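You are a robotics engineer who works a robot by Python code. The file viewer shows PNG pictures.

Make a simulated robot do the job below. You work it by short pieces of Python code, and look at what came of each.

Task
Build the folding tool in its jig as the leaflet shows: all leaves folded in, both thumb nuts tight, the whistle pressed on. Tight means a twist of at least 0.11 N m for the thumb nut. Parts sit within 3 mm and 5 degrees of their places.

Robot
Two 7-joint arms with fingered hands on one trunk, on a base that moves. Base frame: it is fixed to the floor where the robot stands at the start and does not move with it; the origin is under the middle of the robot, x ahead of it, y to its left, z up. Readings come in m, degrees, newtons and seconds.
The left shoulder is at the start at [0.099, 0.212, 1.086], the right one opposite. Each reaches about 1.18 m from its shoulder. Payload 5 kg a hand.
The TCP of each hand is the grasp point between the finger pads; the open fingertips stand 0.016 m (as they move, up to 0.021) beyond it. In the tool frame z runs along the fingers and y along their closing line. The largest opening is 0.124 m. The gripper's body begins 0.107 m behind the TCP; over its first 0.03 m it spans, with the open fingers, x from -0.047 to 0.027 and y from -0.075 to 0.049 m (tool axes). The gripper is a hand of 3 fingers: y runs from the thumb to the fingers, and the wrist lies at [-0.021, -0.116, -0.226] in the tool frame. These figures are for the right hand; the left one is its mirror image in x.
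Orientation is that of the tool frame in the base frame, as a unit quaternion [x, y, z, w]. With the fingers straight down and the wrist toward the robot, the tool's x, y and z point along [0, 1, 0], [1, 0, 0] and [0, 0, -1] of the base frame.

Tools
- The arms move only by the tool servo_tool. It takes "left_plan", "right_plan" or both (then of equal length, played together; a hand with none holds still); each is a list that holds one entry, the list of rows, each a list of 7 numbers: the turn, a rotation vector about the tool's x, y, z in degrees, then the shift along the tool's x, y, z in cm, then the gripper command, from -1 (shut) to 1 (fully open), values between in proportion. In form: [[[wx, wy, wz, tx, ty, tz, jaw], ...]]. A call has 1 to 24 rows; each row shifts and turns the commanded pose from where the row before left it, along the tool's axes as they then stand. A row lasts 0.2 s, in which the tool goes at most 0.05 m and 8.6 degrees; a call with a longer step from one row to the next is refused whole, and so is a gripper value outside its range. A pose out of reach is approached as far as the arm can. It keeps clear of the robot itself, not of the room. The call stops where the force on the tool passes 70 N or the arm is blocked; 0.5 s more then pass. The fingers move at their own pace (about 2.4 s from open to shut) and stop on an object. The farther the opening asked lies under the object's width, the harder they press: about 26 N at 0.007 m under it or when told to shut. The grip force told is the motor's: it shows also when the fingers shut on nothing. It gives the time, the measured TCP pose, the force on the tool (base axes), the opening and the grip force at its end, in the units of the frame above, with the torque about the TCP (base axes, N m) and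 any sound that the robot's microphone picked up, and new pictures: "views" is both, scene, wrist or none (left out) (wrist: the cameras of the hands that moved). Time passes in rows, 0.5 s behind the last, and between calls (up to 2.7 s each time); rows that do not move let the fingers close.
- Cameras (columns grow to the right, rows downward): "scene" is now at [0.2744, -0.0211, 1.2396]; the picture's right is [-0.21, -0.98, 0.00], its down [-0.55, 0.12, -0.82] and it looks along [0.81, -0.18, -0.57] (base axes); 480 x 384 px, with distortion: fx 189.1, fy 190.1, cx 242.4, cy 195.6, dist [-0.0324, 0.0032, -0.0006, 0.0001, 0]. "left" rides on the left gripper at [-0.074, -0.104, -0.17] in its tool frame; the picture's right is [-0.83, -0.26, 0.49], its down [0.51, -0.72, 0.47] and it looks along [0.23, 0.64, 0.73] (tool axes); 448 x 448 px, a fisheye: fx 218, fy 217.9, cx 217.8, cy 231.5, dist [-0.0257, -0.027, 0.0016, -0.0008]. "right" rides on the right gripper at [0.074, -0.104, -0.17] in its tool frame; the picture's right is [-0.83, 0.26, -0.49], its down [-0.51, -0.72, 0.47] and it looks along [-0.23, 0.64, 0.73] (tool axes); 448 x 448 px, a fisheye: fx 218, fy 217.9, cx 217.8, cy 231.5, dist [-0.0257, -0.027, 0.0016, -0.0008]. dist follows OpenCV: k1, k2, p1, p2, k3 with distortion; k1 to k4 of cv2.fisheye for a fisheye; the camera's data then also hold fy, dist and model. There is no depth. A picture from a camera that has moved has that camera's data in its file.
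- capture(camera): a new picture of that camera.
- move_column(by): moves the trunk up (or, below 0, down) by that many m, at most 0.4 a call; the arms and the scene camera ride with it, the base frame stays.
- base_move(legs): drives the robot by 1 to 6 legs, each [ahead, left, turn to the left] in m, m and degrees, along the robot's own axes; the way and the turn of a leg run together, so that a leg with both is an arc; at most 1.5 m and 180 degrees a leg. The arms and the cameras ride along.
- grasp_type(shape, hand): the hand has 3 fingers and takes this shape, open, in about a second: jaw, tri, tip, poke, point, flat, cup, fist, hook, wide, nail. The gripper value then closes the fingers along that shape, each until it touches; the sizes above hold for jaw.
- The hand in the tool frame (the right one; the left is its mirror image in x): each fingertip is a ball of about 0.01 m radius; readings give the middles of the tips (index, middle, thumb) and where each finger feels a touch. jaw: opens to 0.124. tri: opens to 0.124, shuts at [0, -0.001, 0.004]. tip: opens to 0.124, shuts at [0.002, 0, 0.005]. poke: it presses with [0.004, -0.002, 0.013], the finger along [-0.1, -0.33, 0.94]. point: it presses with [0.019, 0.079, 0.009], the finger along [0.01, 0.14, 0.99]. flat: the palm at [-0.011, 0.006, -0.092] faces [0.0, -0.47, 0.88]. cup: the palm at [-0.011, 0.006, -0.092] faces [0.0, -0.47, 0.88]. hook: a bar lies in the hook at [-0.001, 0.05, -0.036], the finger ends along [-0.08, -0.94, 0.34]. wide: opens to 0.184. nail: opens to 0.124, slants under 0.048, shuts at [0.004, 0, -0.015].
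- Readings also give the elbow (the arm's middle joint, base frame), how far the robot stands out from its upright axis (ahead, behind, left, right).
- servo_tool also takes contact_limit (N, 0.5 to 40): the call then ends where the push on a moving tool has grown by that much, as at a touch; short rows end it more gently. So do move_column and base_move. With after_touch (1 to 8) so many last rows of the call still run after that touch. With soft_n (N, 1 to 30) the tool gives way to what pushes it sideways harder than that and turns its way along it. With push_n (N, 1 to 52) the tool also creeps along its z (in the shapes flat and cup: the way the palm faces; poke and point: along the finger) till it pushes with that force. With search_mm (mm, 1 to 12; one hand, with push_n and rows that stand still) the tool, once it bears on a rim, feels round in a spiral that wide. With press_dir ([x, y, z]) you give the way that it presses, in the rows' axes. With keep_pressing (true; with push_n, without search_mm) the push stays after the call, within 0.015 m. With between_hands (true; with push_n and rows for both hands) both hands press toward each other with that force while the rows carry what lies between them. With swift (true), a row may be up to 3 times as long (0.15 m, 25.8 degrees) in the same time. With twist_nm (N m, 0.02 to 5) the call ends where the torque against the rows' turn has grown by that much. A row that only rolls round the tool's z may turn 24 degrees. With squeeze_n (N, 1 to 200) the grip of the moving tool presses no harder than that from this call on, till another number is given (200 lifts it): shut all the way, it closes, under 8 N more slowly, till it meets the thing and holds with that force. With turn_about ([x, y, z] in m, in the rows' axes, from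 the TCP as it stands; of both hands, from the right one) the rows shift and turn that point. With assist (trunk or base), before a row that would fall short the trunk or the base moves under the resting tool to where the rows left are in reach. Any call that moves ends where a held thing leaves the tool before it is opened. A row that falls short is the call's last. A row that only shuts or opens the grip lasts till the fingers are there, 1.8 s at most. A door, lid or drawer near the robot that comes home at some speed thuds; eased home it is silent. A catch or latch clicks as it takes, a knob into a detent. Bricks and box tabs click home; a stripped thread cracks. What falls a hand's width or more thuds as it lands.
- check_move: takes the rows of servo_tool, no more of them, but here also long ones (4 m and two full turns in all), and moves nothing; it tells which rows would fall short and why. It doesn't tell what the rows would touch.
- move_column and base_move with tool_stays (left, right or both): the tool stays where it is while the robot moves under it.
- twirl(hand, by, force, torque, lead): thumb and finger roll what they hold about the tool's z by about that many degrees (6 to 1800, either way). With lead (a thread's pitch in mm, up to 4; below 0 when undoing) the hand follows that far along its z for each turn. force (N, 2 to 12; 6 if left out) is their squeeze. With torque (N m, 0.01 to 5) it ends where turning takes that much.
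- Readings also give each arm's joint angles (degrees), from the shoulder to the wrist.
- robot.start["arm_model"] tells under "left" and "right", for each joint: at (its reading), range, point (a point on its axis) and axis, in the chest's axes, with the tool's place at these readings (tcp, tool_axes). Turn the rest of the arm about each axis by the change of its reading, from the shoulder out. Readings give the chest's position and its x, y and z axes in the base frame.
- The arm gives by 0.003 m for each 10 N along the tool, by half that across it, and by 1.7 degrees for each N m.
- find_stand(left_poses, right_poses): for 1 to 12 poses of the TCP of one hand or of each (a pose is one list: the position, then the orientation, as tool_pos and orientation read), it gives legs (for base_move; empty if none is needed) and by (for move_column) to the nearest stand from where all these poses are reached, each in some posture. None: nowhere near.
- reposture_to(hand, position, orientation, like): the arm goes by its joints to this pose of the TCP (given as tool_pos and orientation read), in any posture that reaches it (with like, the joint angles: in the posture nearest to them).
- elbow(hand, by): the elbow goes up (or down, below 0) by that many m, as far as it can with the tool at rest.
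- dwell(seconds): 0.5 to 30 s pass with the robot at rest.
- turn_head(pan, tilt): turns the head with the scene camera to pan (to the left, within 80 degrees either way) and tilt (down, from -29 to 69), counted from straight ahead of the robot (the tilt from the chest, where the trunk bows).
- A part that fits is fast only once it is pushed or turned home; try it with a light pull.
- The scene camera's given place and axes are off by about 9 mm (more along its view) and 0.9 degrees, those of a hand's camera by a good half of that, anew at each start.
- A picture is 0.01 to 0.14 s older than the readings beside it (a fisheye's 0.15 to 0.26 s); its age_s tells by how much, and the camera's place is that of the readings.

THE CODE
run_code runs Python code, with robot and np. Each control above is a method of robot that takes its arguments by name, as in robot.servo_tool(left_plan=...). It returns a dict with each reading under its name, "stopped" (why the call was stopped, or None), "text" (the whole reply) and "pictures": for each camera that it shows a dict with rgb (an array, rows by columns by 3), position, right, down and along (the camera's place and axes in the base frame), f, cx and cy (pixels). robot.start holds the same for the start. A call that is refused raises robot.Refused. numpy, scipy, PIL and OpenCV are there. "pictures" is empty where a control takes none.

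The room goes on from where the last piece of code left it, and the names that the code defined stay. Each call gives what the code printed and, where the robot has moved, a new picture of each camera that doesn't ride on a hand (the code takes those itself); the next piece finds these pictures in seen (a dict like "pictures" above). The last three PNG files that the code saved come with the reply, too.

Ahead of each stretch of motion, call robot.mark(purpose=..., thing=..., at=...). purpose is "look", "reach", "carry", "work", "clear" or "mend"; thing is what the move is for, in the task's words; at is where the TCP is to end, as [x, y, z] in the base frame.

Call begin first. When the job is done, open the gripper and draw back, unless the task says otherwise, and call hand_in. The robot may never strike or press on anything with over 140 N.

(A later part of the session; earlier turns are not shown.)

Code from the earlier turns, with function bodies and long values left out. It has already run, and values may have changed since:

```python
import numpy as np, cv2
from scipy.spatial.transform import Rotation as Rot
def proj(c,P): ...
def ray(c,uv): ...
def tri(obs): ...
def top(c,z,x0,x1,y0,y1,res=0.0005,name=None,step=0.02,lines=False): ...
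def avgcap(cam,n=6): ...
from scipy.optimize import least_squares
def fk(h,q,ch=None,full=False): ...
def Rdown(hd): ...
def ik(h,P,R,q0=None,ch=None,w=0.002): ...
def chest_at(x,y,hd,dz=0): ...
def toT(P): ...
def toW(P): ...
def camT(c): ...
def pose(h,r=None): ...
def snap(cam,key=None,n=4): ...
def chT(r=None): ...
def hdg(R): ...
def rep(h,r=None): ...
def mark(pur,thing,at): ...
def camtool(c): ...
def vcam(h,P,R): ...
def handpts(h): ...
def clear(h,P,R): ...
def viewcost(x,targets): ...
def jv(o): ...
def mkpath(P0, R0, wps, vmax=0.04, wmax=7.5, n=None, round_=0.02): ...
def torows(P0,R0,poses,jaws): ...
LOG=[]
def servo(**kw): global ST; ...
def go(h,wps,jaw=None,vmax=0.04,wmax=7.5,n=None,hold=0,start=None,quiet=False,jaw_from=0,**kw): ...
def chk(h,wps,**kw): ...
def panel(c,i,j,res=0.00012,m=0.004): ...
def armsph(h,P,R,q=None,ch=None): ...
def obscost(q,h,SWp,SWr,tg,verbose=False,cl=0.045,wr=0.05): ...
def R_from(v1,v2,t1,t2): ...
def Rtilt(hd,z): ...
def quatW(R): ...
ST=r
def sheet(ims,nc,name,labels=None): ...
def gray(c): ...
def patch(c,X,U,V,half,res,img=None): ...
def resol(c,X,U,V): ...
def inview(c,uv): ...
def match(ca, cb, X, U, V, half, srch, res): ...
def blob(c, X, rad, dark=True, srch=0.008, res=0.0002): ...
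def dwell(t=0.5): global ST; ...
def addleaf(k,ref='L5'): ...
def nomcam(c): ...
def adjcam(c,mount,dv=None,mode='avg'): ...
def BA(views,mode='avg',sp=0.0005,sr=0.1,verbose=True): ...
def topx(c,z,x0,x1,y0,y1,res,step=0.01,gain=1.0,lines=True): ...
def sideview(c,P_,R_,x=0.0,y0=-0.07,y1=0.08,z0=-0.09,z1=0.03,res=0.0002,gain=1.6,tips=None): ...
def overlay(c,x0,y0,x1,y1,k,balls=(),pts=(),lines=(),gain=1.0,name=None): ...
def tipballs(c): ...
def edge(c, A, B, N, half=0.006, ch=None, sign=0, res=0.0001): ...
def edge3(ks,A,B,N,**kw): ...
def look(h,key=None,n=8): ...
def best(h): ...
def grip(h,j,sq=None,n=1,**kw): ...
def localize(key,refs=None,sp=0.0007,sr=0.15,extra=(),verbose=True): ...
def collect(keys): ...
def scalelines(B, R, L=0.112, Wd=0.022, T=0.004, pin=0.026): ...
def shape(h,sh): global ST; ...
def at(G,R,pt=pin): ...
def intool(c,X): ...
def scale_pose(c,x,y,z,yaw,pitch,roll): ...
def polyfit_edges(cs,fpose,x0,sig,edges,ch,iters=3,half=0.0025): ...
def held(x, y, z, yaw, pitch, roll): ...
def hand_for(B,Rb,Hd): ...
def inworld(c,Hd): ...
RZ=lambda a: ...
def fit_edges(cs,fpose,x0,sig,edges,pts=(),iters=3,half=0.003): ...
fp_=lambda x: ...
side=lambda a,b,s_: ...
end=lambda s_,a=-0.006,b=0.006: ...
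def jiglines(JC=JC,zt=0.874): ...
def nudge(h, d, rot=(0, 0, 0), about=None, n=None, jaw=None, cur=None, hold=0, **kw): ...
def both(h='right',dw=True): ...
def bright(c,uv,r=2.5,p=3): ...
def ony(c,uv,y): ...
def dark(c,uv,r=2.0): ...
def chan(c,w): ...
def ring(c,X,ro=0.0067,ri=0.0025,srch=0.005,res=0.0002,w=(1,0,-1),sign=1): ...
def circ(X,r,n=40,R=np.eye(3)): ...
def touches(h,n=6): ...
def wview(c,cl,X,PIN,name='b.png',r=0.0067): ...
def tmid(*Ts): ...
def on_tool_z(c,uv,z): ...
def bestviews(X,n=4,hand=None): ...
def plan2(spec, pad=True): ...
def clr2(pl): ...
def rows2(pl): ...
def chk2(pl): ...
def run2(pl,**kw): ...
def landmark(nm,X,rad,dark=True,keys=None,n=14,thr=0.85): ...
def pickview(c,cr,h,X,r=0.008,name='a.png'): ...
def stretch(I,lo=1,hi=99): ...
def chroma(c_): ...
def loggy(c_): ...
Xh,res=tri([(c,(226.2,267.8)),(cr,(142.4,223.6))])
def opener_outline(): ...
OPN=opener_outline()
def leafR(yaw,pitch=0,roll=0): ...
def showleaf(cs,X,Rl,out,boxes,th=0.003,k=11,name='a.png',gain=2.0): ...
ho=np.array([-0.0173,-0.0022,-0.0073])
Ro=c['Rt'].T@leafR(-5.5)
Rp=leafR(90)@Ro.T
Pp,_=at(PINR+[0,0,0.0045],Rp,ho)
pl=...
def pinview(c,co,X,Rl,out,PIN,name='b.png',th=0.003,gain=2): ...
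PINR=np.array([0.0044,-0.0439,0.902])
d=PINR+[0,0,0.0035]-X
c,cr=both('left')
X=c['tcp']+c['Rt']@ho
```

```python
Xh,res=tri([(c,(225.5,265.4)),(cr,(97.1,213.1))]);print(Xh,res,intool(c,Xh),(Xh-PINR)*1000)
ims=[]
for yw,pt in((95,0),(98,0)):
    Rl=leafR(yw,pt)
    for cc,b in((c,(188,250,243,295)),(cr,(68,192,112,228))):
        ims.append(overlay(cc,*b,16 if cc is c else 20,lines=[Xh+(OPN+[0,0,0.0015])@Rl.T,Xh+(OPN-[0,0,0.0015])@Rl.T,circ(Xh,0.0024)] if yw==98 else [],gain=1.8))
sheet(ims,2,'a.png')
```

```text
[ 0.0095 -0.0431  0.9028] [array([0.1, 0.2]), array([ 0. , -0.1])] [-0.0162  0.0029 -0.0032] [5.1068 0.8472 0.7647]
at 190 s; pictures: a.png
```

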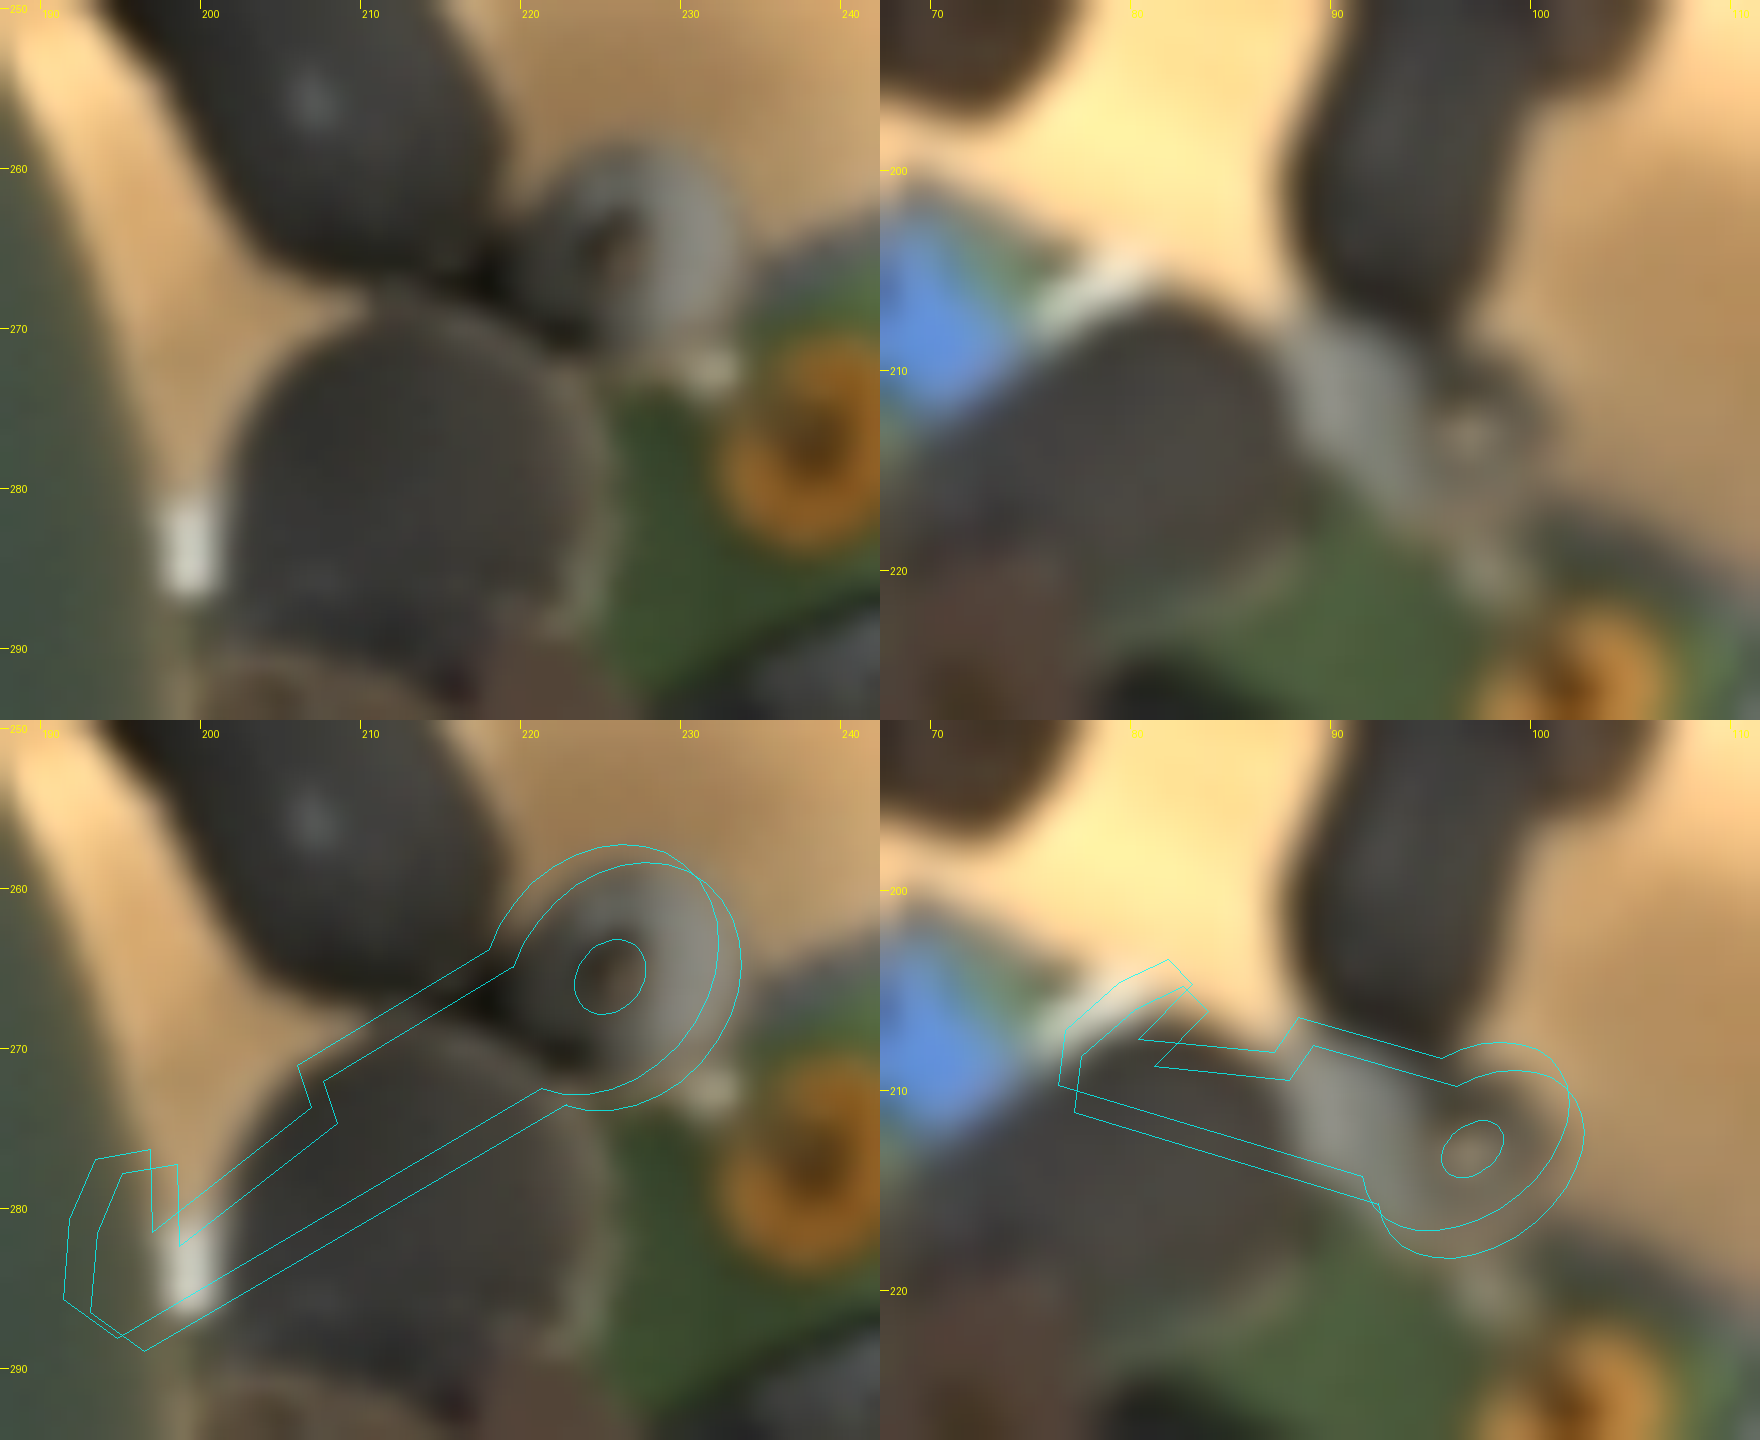

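```python
def fitleaf(c,obs,x0,pinch=None,sig=(0.005,0.005,0.005,15,15,8)):
    # obs: (cam, model point or (point, direction) for a line, uv, sigma)
    x0=np.array(x0,float);sig=np.array(sig,float)
    def f(x):
        Rl=leafR(*x[3:6]);o=[]
        for cc,m,uv,sg in obs:
            if isinstance(m,tuple):
                a,b=proj(cc,[x[:3]+Rl@m[0],x[:3]+Rl@(np.array(m[0])+0.002*np.array(m[1]))]);t=(b-a)/np.linalg.norm(b-a);o.append((t[0]*(uv[1]-a[1])-t[1]*(uv[0]-a[0]))/sg)
            else: o+=list((proj(cc,x[:3]+Rl@m)-uv)/sg)
        if pinch is not None:
            q=Rl.T@(c['tcp']+c['Rt']@pinch-x[:3]);o+=[q[1]/0.0005,q[2]/0.0007]
        return np.r_[o,(x-x0)/sig]
    r_=least_squares(f,x0,x_scale=sig);sd=np.sqrt(np.diag(np.linalg.inv(r_.jac.T@r_.jac)));print('fit',r_.x,'sd',sd,'res',r_.fun[:-6].round(1));return r_.x[:3],leafR(*r_.x[3:6])
Xh,Rl=fitleaf(c,[(c,[0,0,0],(225.7,265.5),0.3),(cr,[0,0,0],(96.9,213.2),0.3),(cr,[0.0368,-0.001,0.0015],(77.8,206.2),0.6),(c,([0.031,0.0024,0.001],[1,0,0]),(199.3,283.8),0.4),
  (cr,([0.013,0.00525,-0.0015],[1,0,0]),(90.5,215.3),0.4),(cr,([0.016,-0.00525,0.0015],[1,0,0]),(89.5,207.4),0.4)],np.r_[Xh,100,-8,0],pinch=[0.0002,0,-0.0064])
print(intool(c,Xh),(Xh-PINR)*1000)
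showleaf((c,cr),Xh,Rl,OPN,[(188,250,243,295),(62,188,117,233)],k=16,gain=1.8)
```

```text
fit [  0.0086  -0.0439   0.9041 102.2237  -4.6464   1.862 ] sd [0.0005 0.0004 0.0008 1.6142 2.2959 6.3687] res [ 0.7  0.1 -0.5 -0.7 -0.9  0.7 -0.5  0.3 -0.7 -0.1  0.9]
[-0.0169  0.0019 -0.0046] [4.2168 0.0181 2.1118]
at 190 s; pictures: a.png
```

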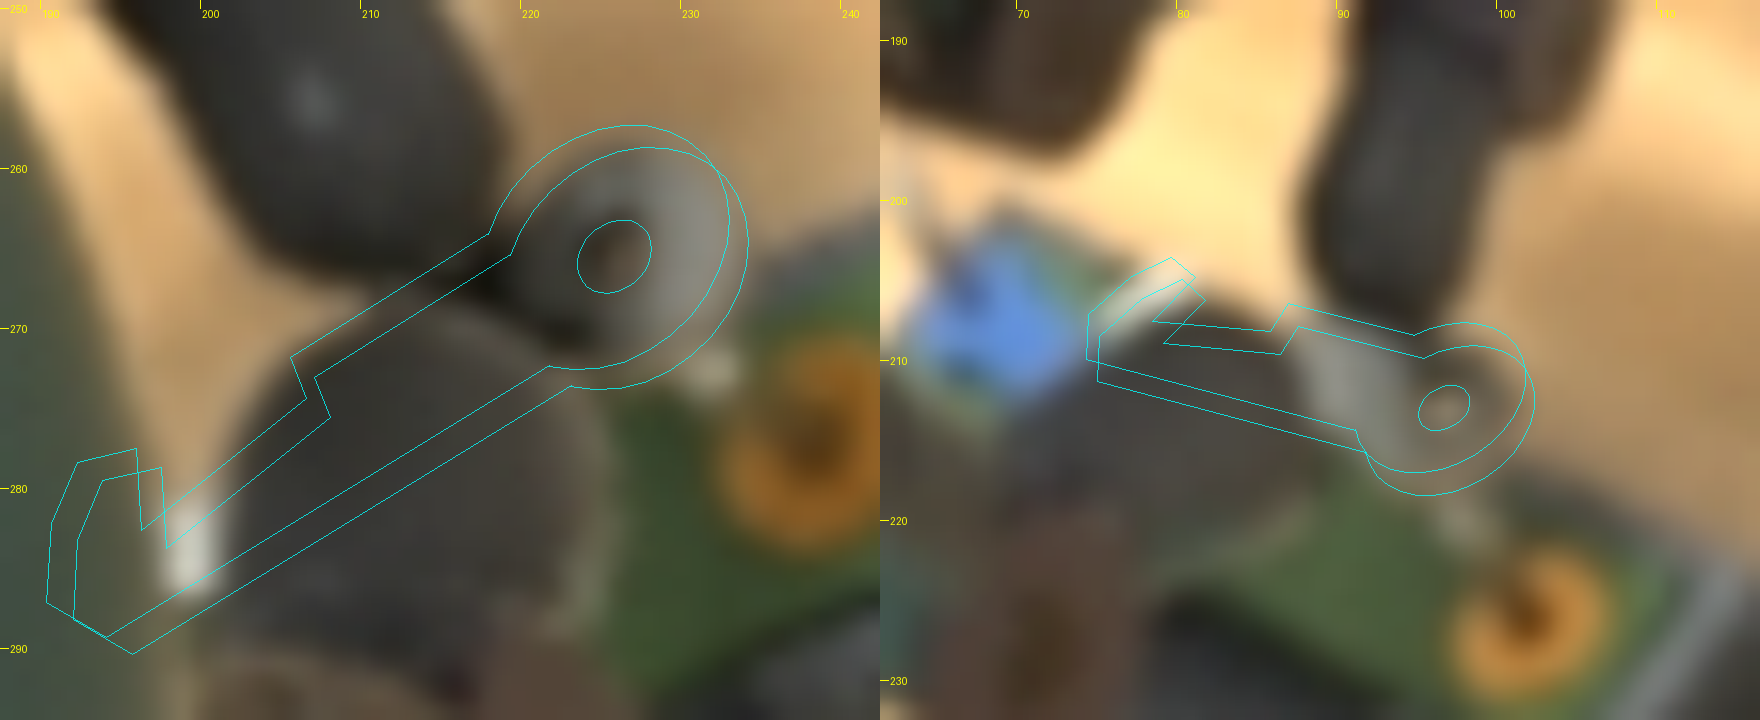

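```python
ho=intool(c,Xh);Ro=c['Rt'].T@Rl
Rp=RZ(-11.5)@c['Rt'];Pp,_=at(PINR+[0,0,0.003],Rp,ho);print((Pp-c['tcp'])*1000)
go('left',[(Pp,Rp)],start=(c['tcp'],c['Rt']),n=5)
c,cr=both('left')
X=c['tcp']+c['Rt']@ho;print('hole-pin',(X-PINR)*1000)
pinview(c,cr,X,c['Rt']@Ro,OPN,PINR)
```

```text
[-0.8199  0.3596  0.8882]
left t 191.3 P [ 0.0034 -0.0278  0.8998] hd -5.8 z [ 0.004  0.015 -1.   ] F [-0.3 -0.   0.2] M [0.032 0.002 0.03 ] open 0.0039 g 5.0 q [83.0, 28.7, -65.4, 120.8, 29.5, -97.7, 66.3] stop None
   err mm [-0.8 -0.9 -0.8] deg [ 0.1  -0.16  0.06] rows 5
touch [[-0.0005, 0.0042, -0.0066], None, [0.0024, -0.0056, -0.0052]] tips [[-0.0061, 0.0113, -0.015], [-0.0028, -0.0142, -0.0167]] open 0.0035 meanF [ 0.2  0.  -0.1]
L72 leaf pts 27 rms 0.11 {'jsR': [-0.1, 0.1], 'nutL': [-0.2, -0.1], 'l2n': [0.1, -0.2]} d [0.26 1.13 0.32] [0.02 0.07 0.04] tcp [ 0.0043 -0.0264  0.9005]
R72 leaf pts 19 rms 0.12 {'jsR': [-0.1, -0.1], 'l2n': [0.2, -0.1], 'l2f': [0.2, 0.3]} d [0.08 0.48 0.02] [-0.08  0.06  0.04] tcp [-0.0019 -0.2294  0.9117]
hole-pin [0.0846 0.4092 2.8861]
at 192 s; pictures: scene, b.png
```

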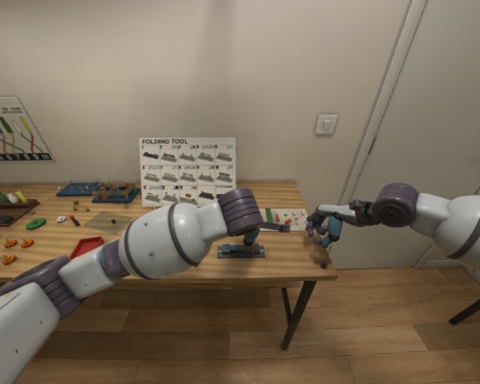

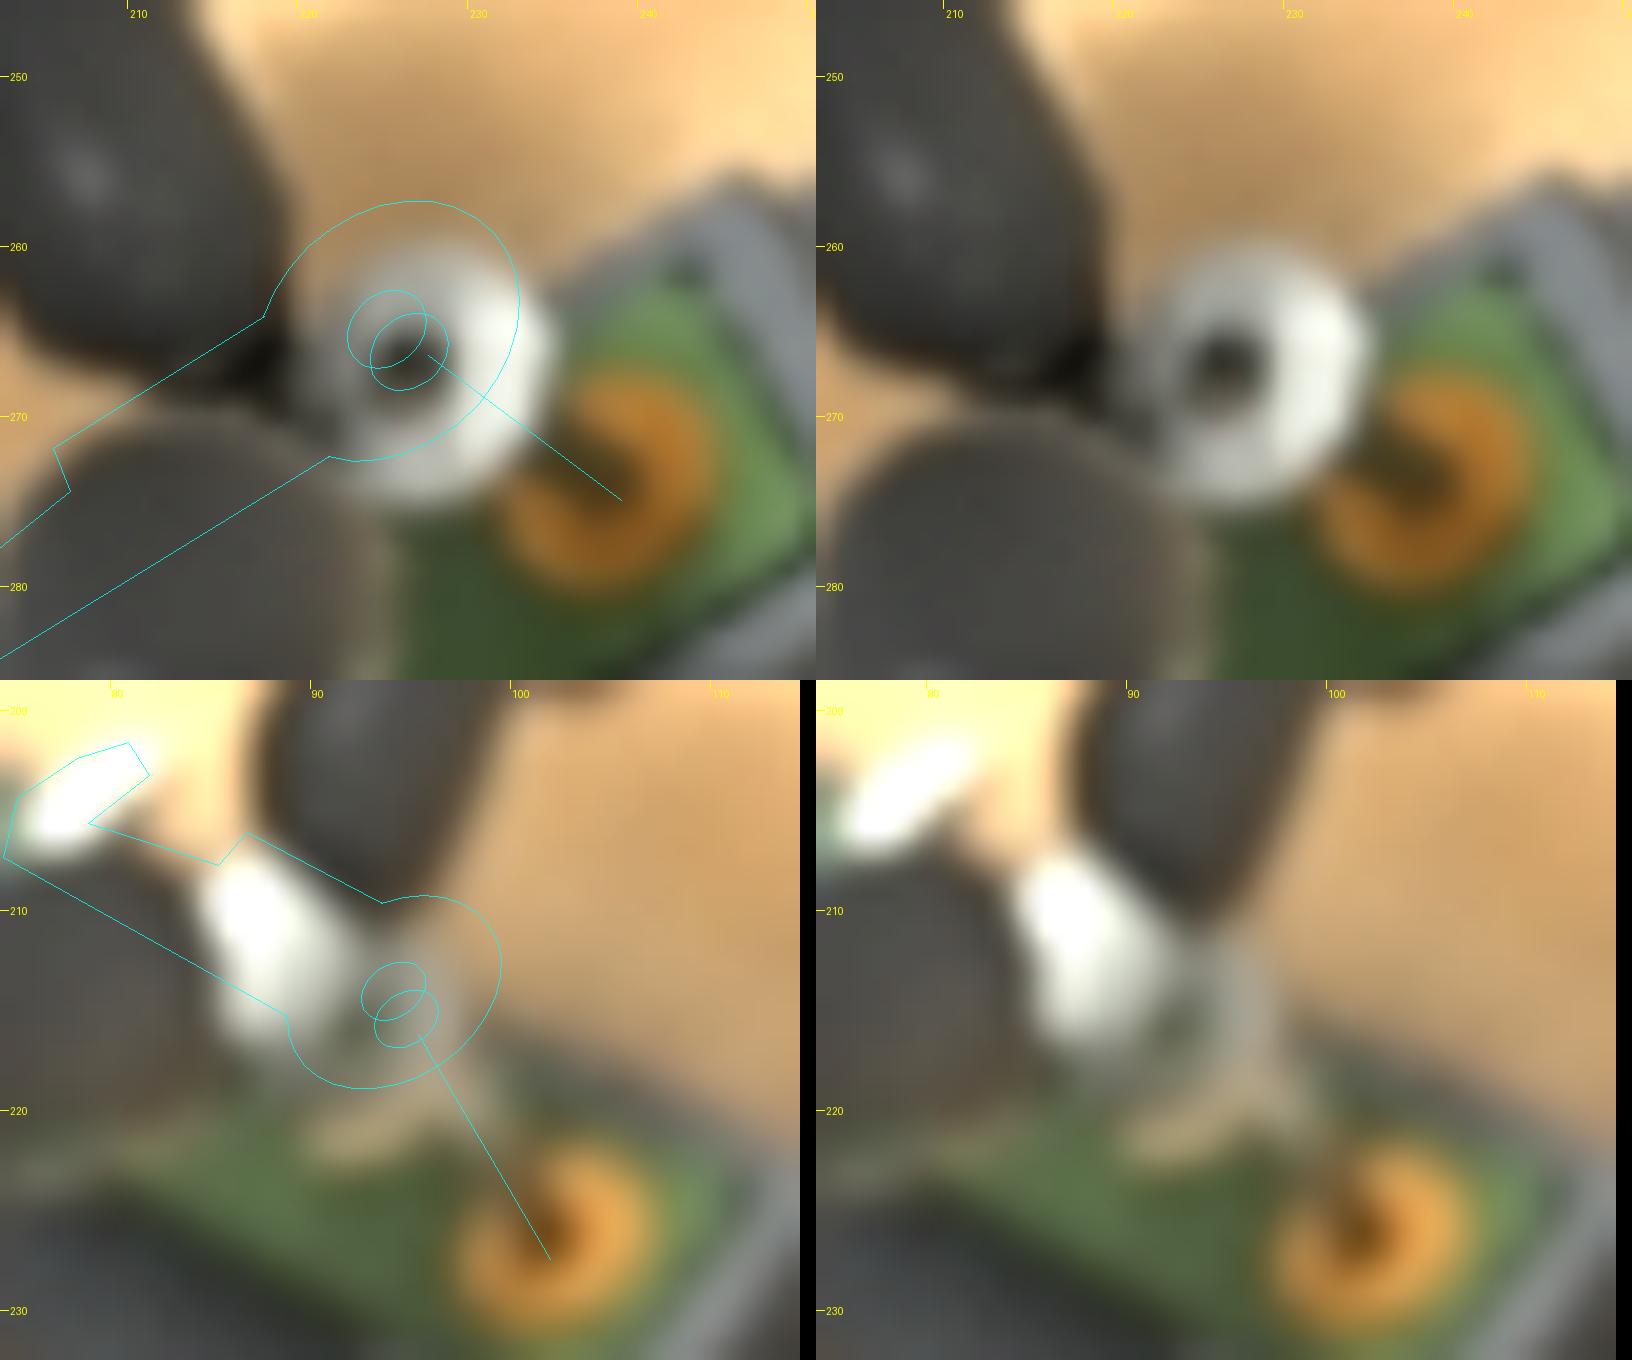

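```python
print([(l[1]['t'],l[1]['left_fingertips'][::2],l[1]['left_gripper_force']) for l in LOG[-5:]],ST['left_gripper_force'])
Xh,Rl=fitleaf(c,[(c,[0,0,0],(226.7,267.3),0.3),(cr,[0,0,0],(92.6,215.7),0.4),(cr,[0.0368,-0.001,0.0015],(78.8,204.2),0.6),
  (cr,([0.013,0.00525,-0.0015],[1,0,0]),(86.3,216.3),0.5),(cr,([0.016,-0.00525,0.0015],[1,0,0]),(89.5,208.3),0.5)],np.r_[X,85,-3,0],pinch=[0.001,-0.0007,-0.0062])
print(intool(c,Xh),(Xh-PINR)*1000)
showleaf((c,cr),Xh,Rl,OPN,[(188,250,243,295),(62,188,117,233)],k=16,gain=1.5)
```

```text
[(182.8, [[-0.0055, 0.0121, -0.0153], [-0.0028, -0.0142, -0.0166]], 5.3), (183.8, [[-0.0065, 0.0121, -0.0148], [-0.0022, -0.0124, -0.0161]], 5.2), (188.0, [[-0.0065, 0.0121, -0.0148], [-0.0022, -0.0124, -0.0161]], 4.5), (189.5, [[-0.0065, 0.0121, -0.0148], [-0.0045, -0.0132, -0.0164]], 5.2), (191.3, [[-0.0065, 0.0121, -0.0148], [-0.0045, -0.0132, -0.0164]], 5.0)] 4.9
fit [ 0.0013 -0.0438  0.9065 83.3627 -0.7061 -0.6734] sd [0.0005 0.0004 0.0008 1.4954 2.0804 7.891 ] res [-0.3  0.   0.4  0.4  0.4 -0.1 -0.5  0.1 -0.5 -0.1]
[-0.0175 -0.0012 -0.0063] [-3.1284  0.058   4.5406]
at 192 s; pictures: a.png
```

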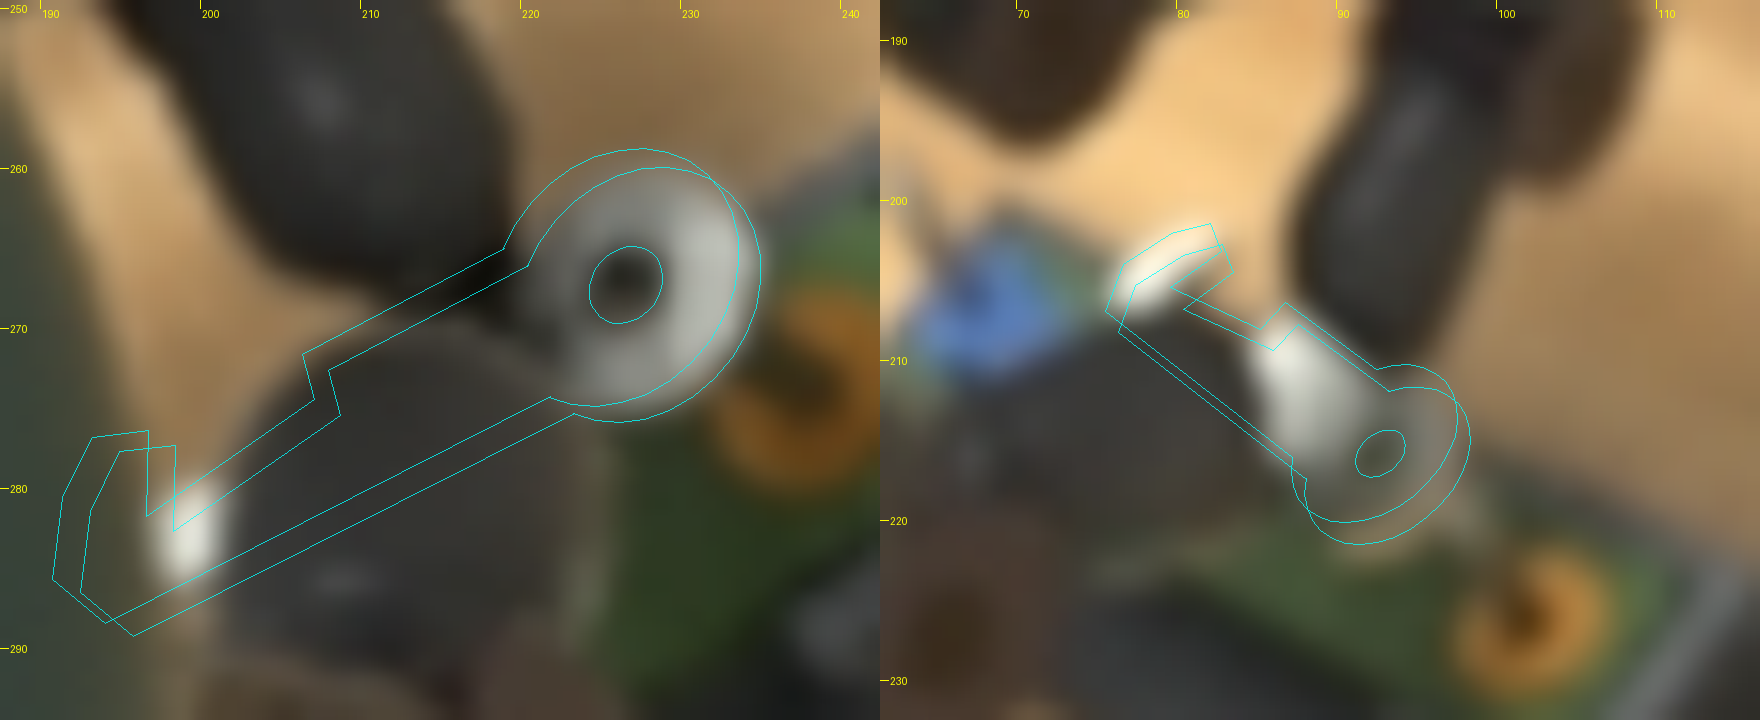

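```python
ho=intool(c,Xh);Ro=c['Rt'].T@Rl
Rp=RZ(6)@c['Rt'];Pp,_=at(PINR+[0,0,0.0038],Rp,ho);print((Pp-c['tcp'])*1000)
go('left',[(Pp,Rp)],start=(c['tcp'],c['Rt']),n=4,squeeze_n=8);print(ST['left_fingertips'],ST.get('left_touch'))
c,cr=both('left')
X=c['tcp']+c['Rt']@ho;print('hole-pin',(X-PINR)*1000)
pinview(c,cr,X,c['Rt']@Ro,OPN,PINR,gain=1.7)
```

```text
[ 1.2926  0.1622 -0.7406]
left t 193.0 P [ 0.0043 -0.027   0.8981] hd -0.3 z [ 0.002  0.013 -1.   ] F [-0.5  0.4  1. ] M [-0.007  0.019  0.01 ] open 0.0037 g 7.8 q [82.6, 27.2, -65.3, 120.3, 27.5, -101.7, 70.5] stop None
   err mm [-1.3 -0.7 -1.7] deg [ 0.03 -0.05 -0.45] rows 4
[[-0.0061, 0.0113, -0.015], [0.0133, -0.002, -0.0714], [-0.0028, -0.0142, -0.0167]] [[0.0006, 0.0036, -0.0068], None, [0.0014, -0.0062, -0.0059]]
touch [[-0.0003, 0.0039, -0.0068], None, [0.0007, -0.0057, -0.0061]] tips [[-0.0061, 0.0113, -0.015], [-0.0028, -0.0142, -0.0167]] open 0.0037 meanF [-0.   0.3 -0.2]
L73 leaf pts 34 rms 0.11 {'jsR': [-0.2, -0.1], 'nutL': [-0.2, -0.1], 'l2n': [0.2, -0.0]} d [1.18 0.93 0.9 ] [0.07 0.09 0.05] tcp [ 0.0047 -0.0254  0.8987]
R73 leaf pts 18 rms 0.11 {'jsR': [-0.1, -0.1], 'l2n': [0.1, -0.1], 'l2f': [0.2, 0.2]} d [0.1  0.42 0.01] [-0.09  0.05  0.04] tcp [-0.0019 -0.2294  0.9117]
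hole-pin [-1.0259  0.8556  2.6776]
at 193 s; pictures: scene, b.png
```

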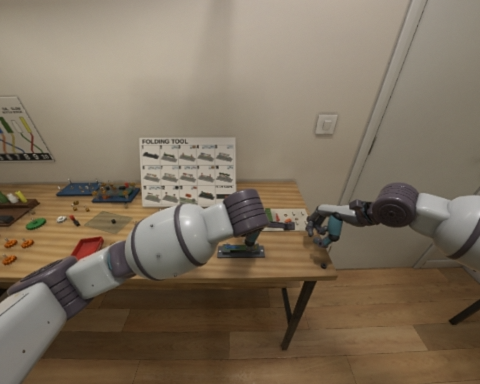

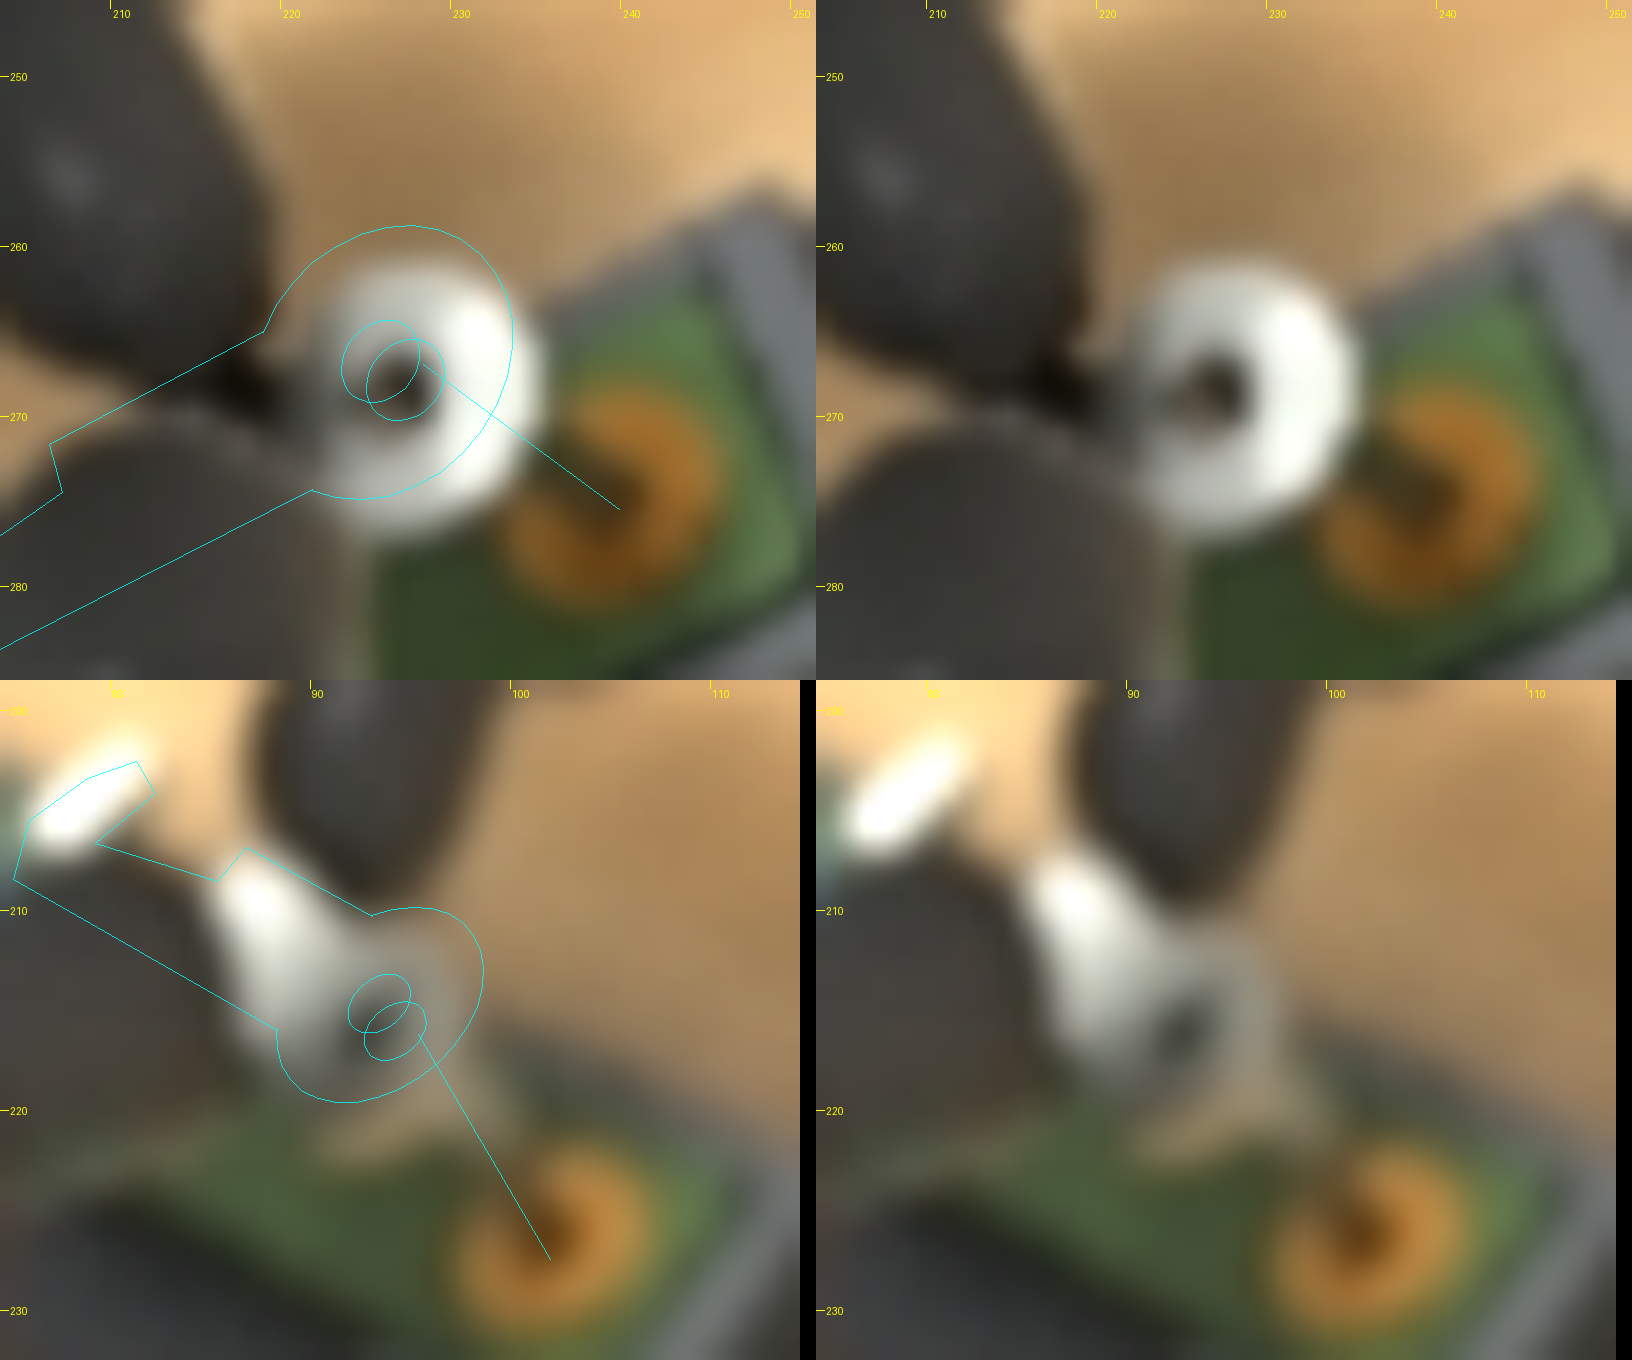

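```python
Xh,Rl=fitleaf(c,[(c,[0,0,0],(227.1,268.8),0.25),(cr,[0,0,0],(92.9,216.1),0.3),(cr,[0.0368,-0.001,0.0015],(78.6,204.2),0.6),
  (cr,([0.013,0.00525,-0.0015],[1,0,0]),(86.8,216.8),0.5),(cr,([0.016,-0.00525,0.0015],[1,0,0]),(89.8,208.2),0.5)],np.r_[X,88,0,0],pinch=[0.0006,-0.0011,-0.0065])
print(intool(c,Xh),(Xh-PINR)*1000)
ho=intool(c,Xh);Ro=c['Rt'].T@Rl
Rp=RZ(2)@c['Rt'];Pp,_=at(PINR+[0,0,0.0030],Rp,ho);print((Pp-c['tcp'])*1000)
go('left',[(Pp,Rp)],start=(c['tcp'],c['Rt']),n=2)
c,cr=both('left')
X=c['tcp']+c['Rt']@ho;print('hole-pin',(X-PINR)*1000)
pinview(c,cr,X,c['Rt']@Ro,OPN,PINR,gain=1.7)
```

```text
fit [ 0.0017 -0.043   0.9048 83.9231 -2.4619 -0.828 ] sd [0.0004 0.0004 0.0007 1.3768 2.0112 7.8238] res [-0.4 -0.1  0.4  0.4  0.5  0.1 -0.4  1.   0.  -0.5]
[-0.0175 -0.0029 -0.0064] [-2.7251  0.9347  2.7894]
[ 2.1102 -0.8399  0.2106]
left t 194.3 P [ 0.0053 -0.0287  0.8987] hd 2.1 z [-0.002  0.008 -1.   ] F [ 0.1  0.4 -0.7] M [-0.002 -0.022  0.03 ] open 0.0037 g 8.5 q [82.4, 26.5, -65.1, 119.9, 26.8, -103.2, 72.3] stop None
   err mm [-1.5 -2.4 -0.2] deg [-0.53  0.14  0.38] rows 2
touch [[0.0002, 0.0043, -0.007], None, [0.0011, -0.006, -0.0059]] tips [[-0.0061, 0.0113, -0.015], [-0.0028, -0.0142, -0.0167]] open 0.0037 meanF [-0.1 -0.3 -0.1]
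L74 leaf pts 37 rms 0.1 {'jsR': [-0.1, -0.1], 'nutL': [-0.1, -0.1], 'l2n': [0.0, 0.1]} d [ 1.01  0.78 -0.12] [-0.04  0.06  0.01] tcp [ 0.0062 -0.0272  0.8991]
R74 leaf pts 18 rms 0.11 {'jsR': [-0.1, -0.2], 'l2n': [0.1, -0.0], 'l2f': [0.2, 0.3]} d [ 0.15  0.52 -0.  ] [-0.09  0.06  0.03] tcp [-0.0018 -0.2294  0.9117]
hole-pin [-0.539  -0.8986  3.2645]
at 195 s; pictures: scene, b.png
```

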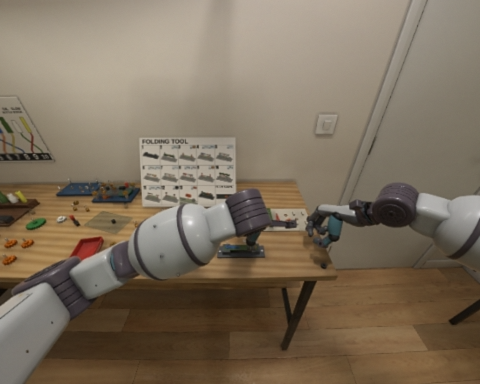

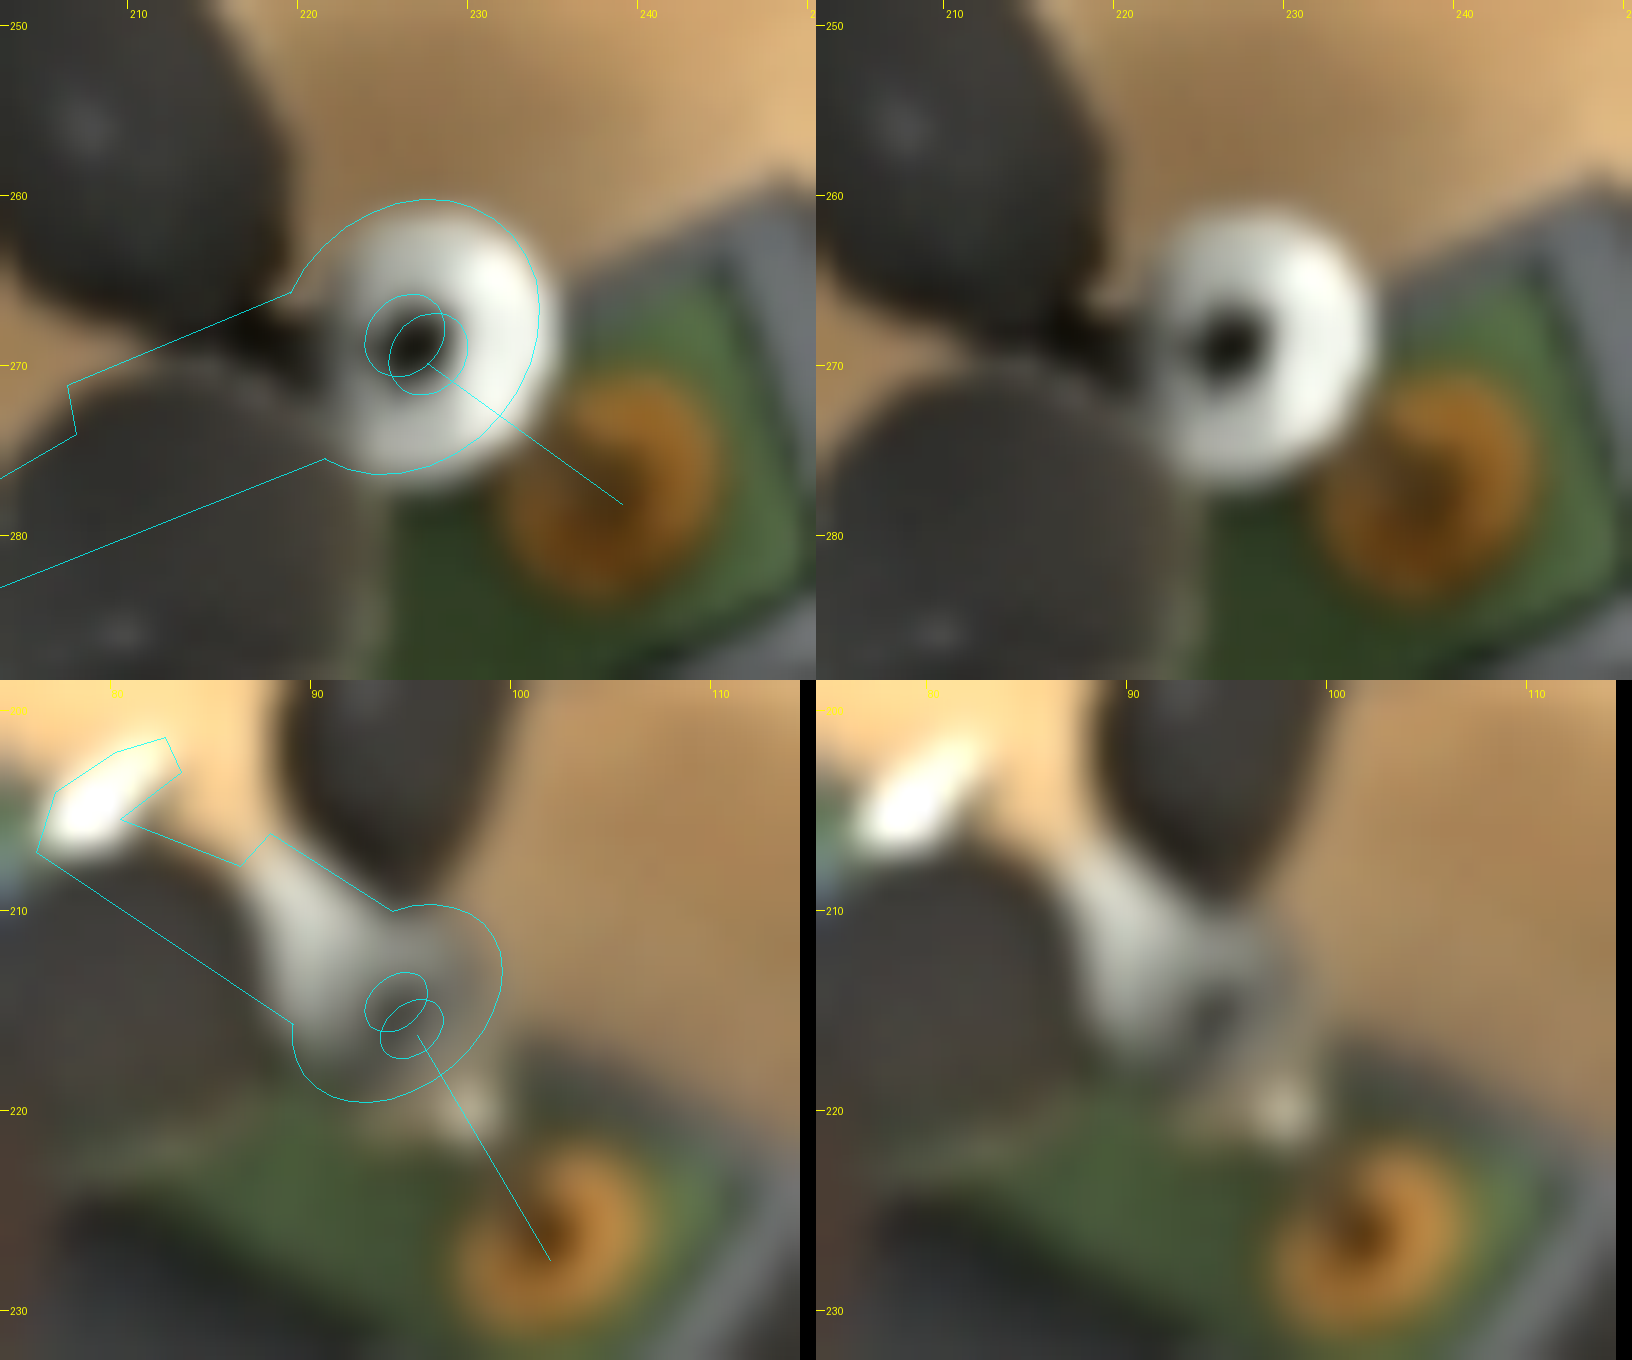

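```python
nudge('left',[0.0004,0.0007,-0.0009],n=2)
c,cr=both('left')
X=c['tcp']+c['Rt']@ho;print('hole-pin',(X-PINR)*1000)
pinview(c,cr,X,c['Rt']@Ro,OPN,PINR,gain=1.7)
```

```text
left t 195.2 P [ 0.0068 -0.0287  0.8994] hd 2.1 z [-0.001  0.01  -1.   ] F [-0.7 -0.3 -0.2] M [-0.024  0.034  0.   ] open 0.0037 g 7.7 q [82.5, 26.6, -65.1, 119.8, 26.8, -103.1, 72.1] stop None
touch [[-0.0004, 0.0036, -0.0069], None, [0.0007, -0.006, -0.0057]] tips [[-0.0061, 0.0113, -0.015], [-0.0028, -0.0142, -0.0167]] open 0.0037 meanF [-0.  -0.1 -0.3]
L75 leaf pts 36 rms 0.11 {'jsR': [-0.1, -0.1], 'nutL': [-0.1, -0.2], 'l2n': [-0.0, 0.1]} d [ 0.85  1.98 -0.25] [-0.    0.09  0.05] tcp [ 0.0073 -0.0259  0.8992]
R75 leaf pts 17 rms 0.1 {'jsR': [-0.1, -0.1], 'l2n': [0.0, -0.1], 'l2f': [0.3, 0.3]} d [0.07 0.5  0.03] [-0.07  0.07  0.05] tcp [-0.002  -0.2294  0.9117]
hole-pin [0.6236 0.4113 3.3905]
at 196 s; pictures: scene, b.png
```

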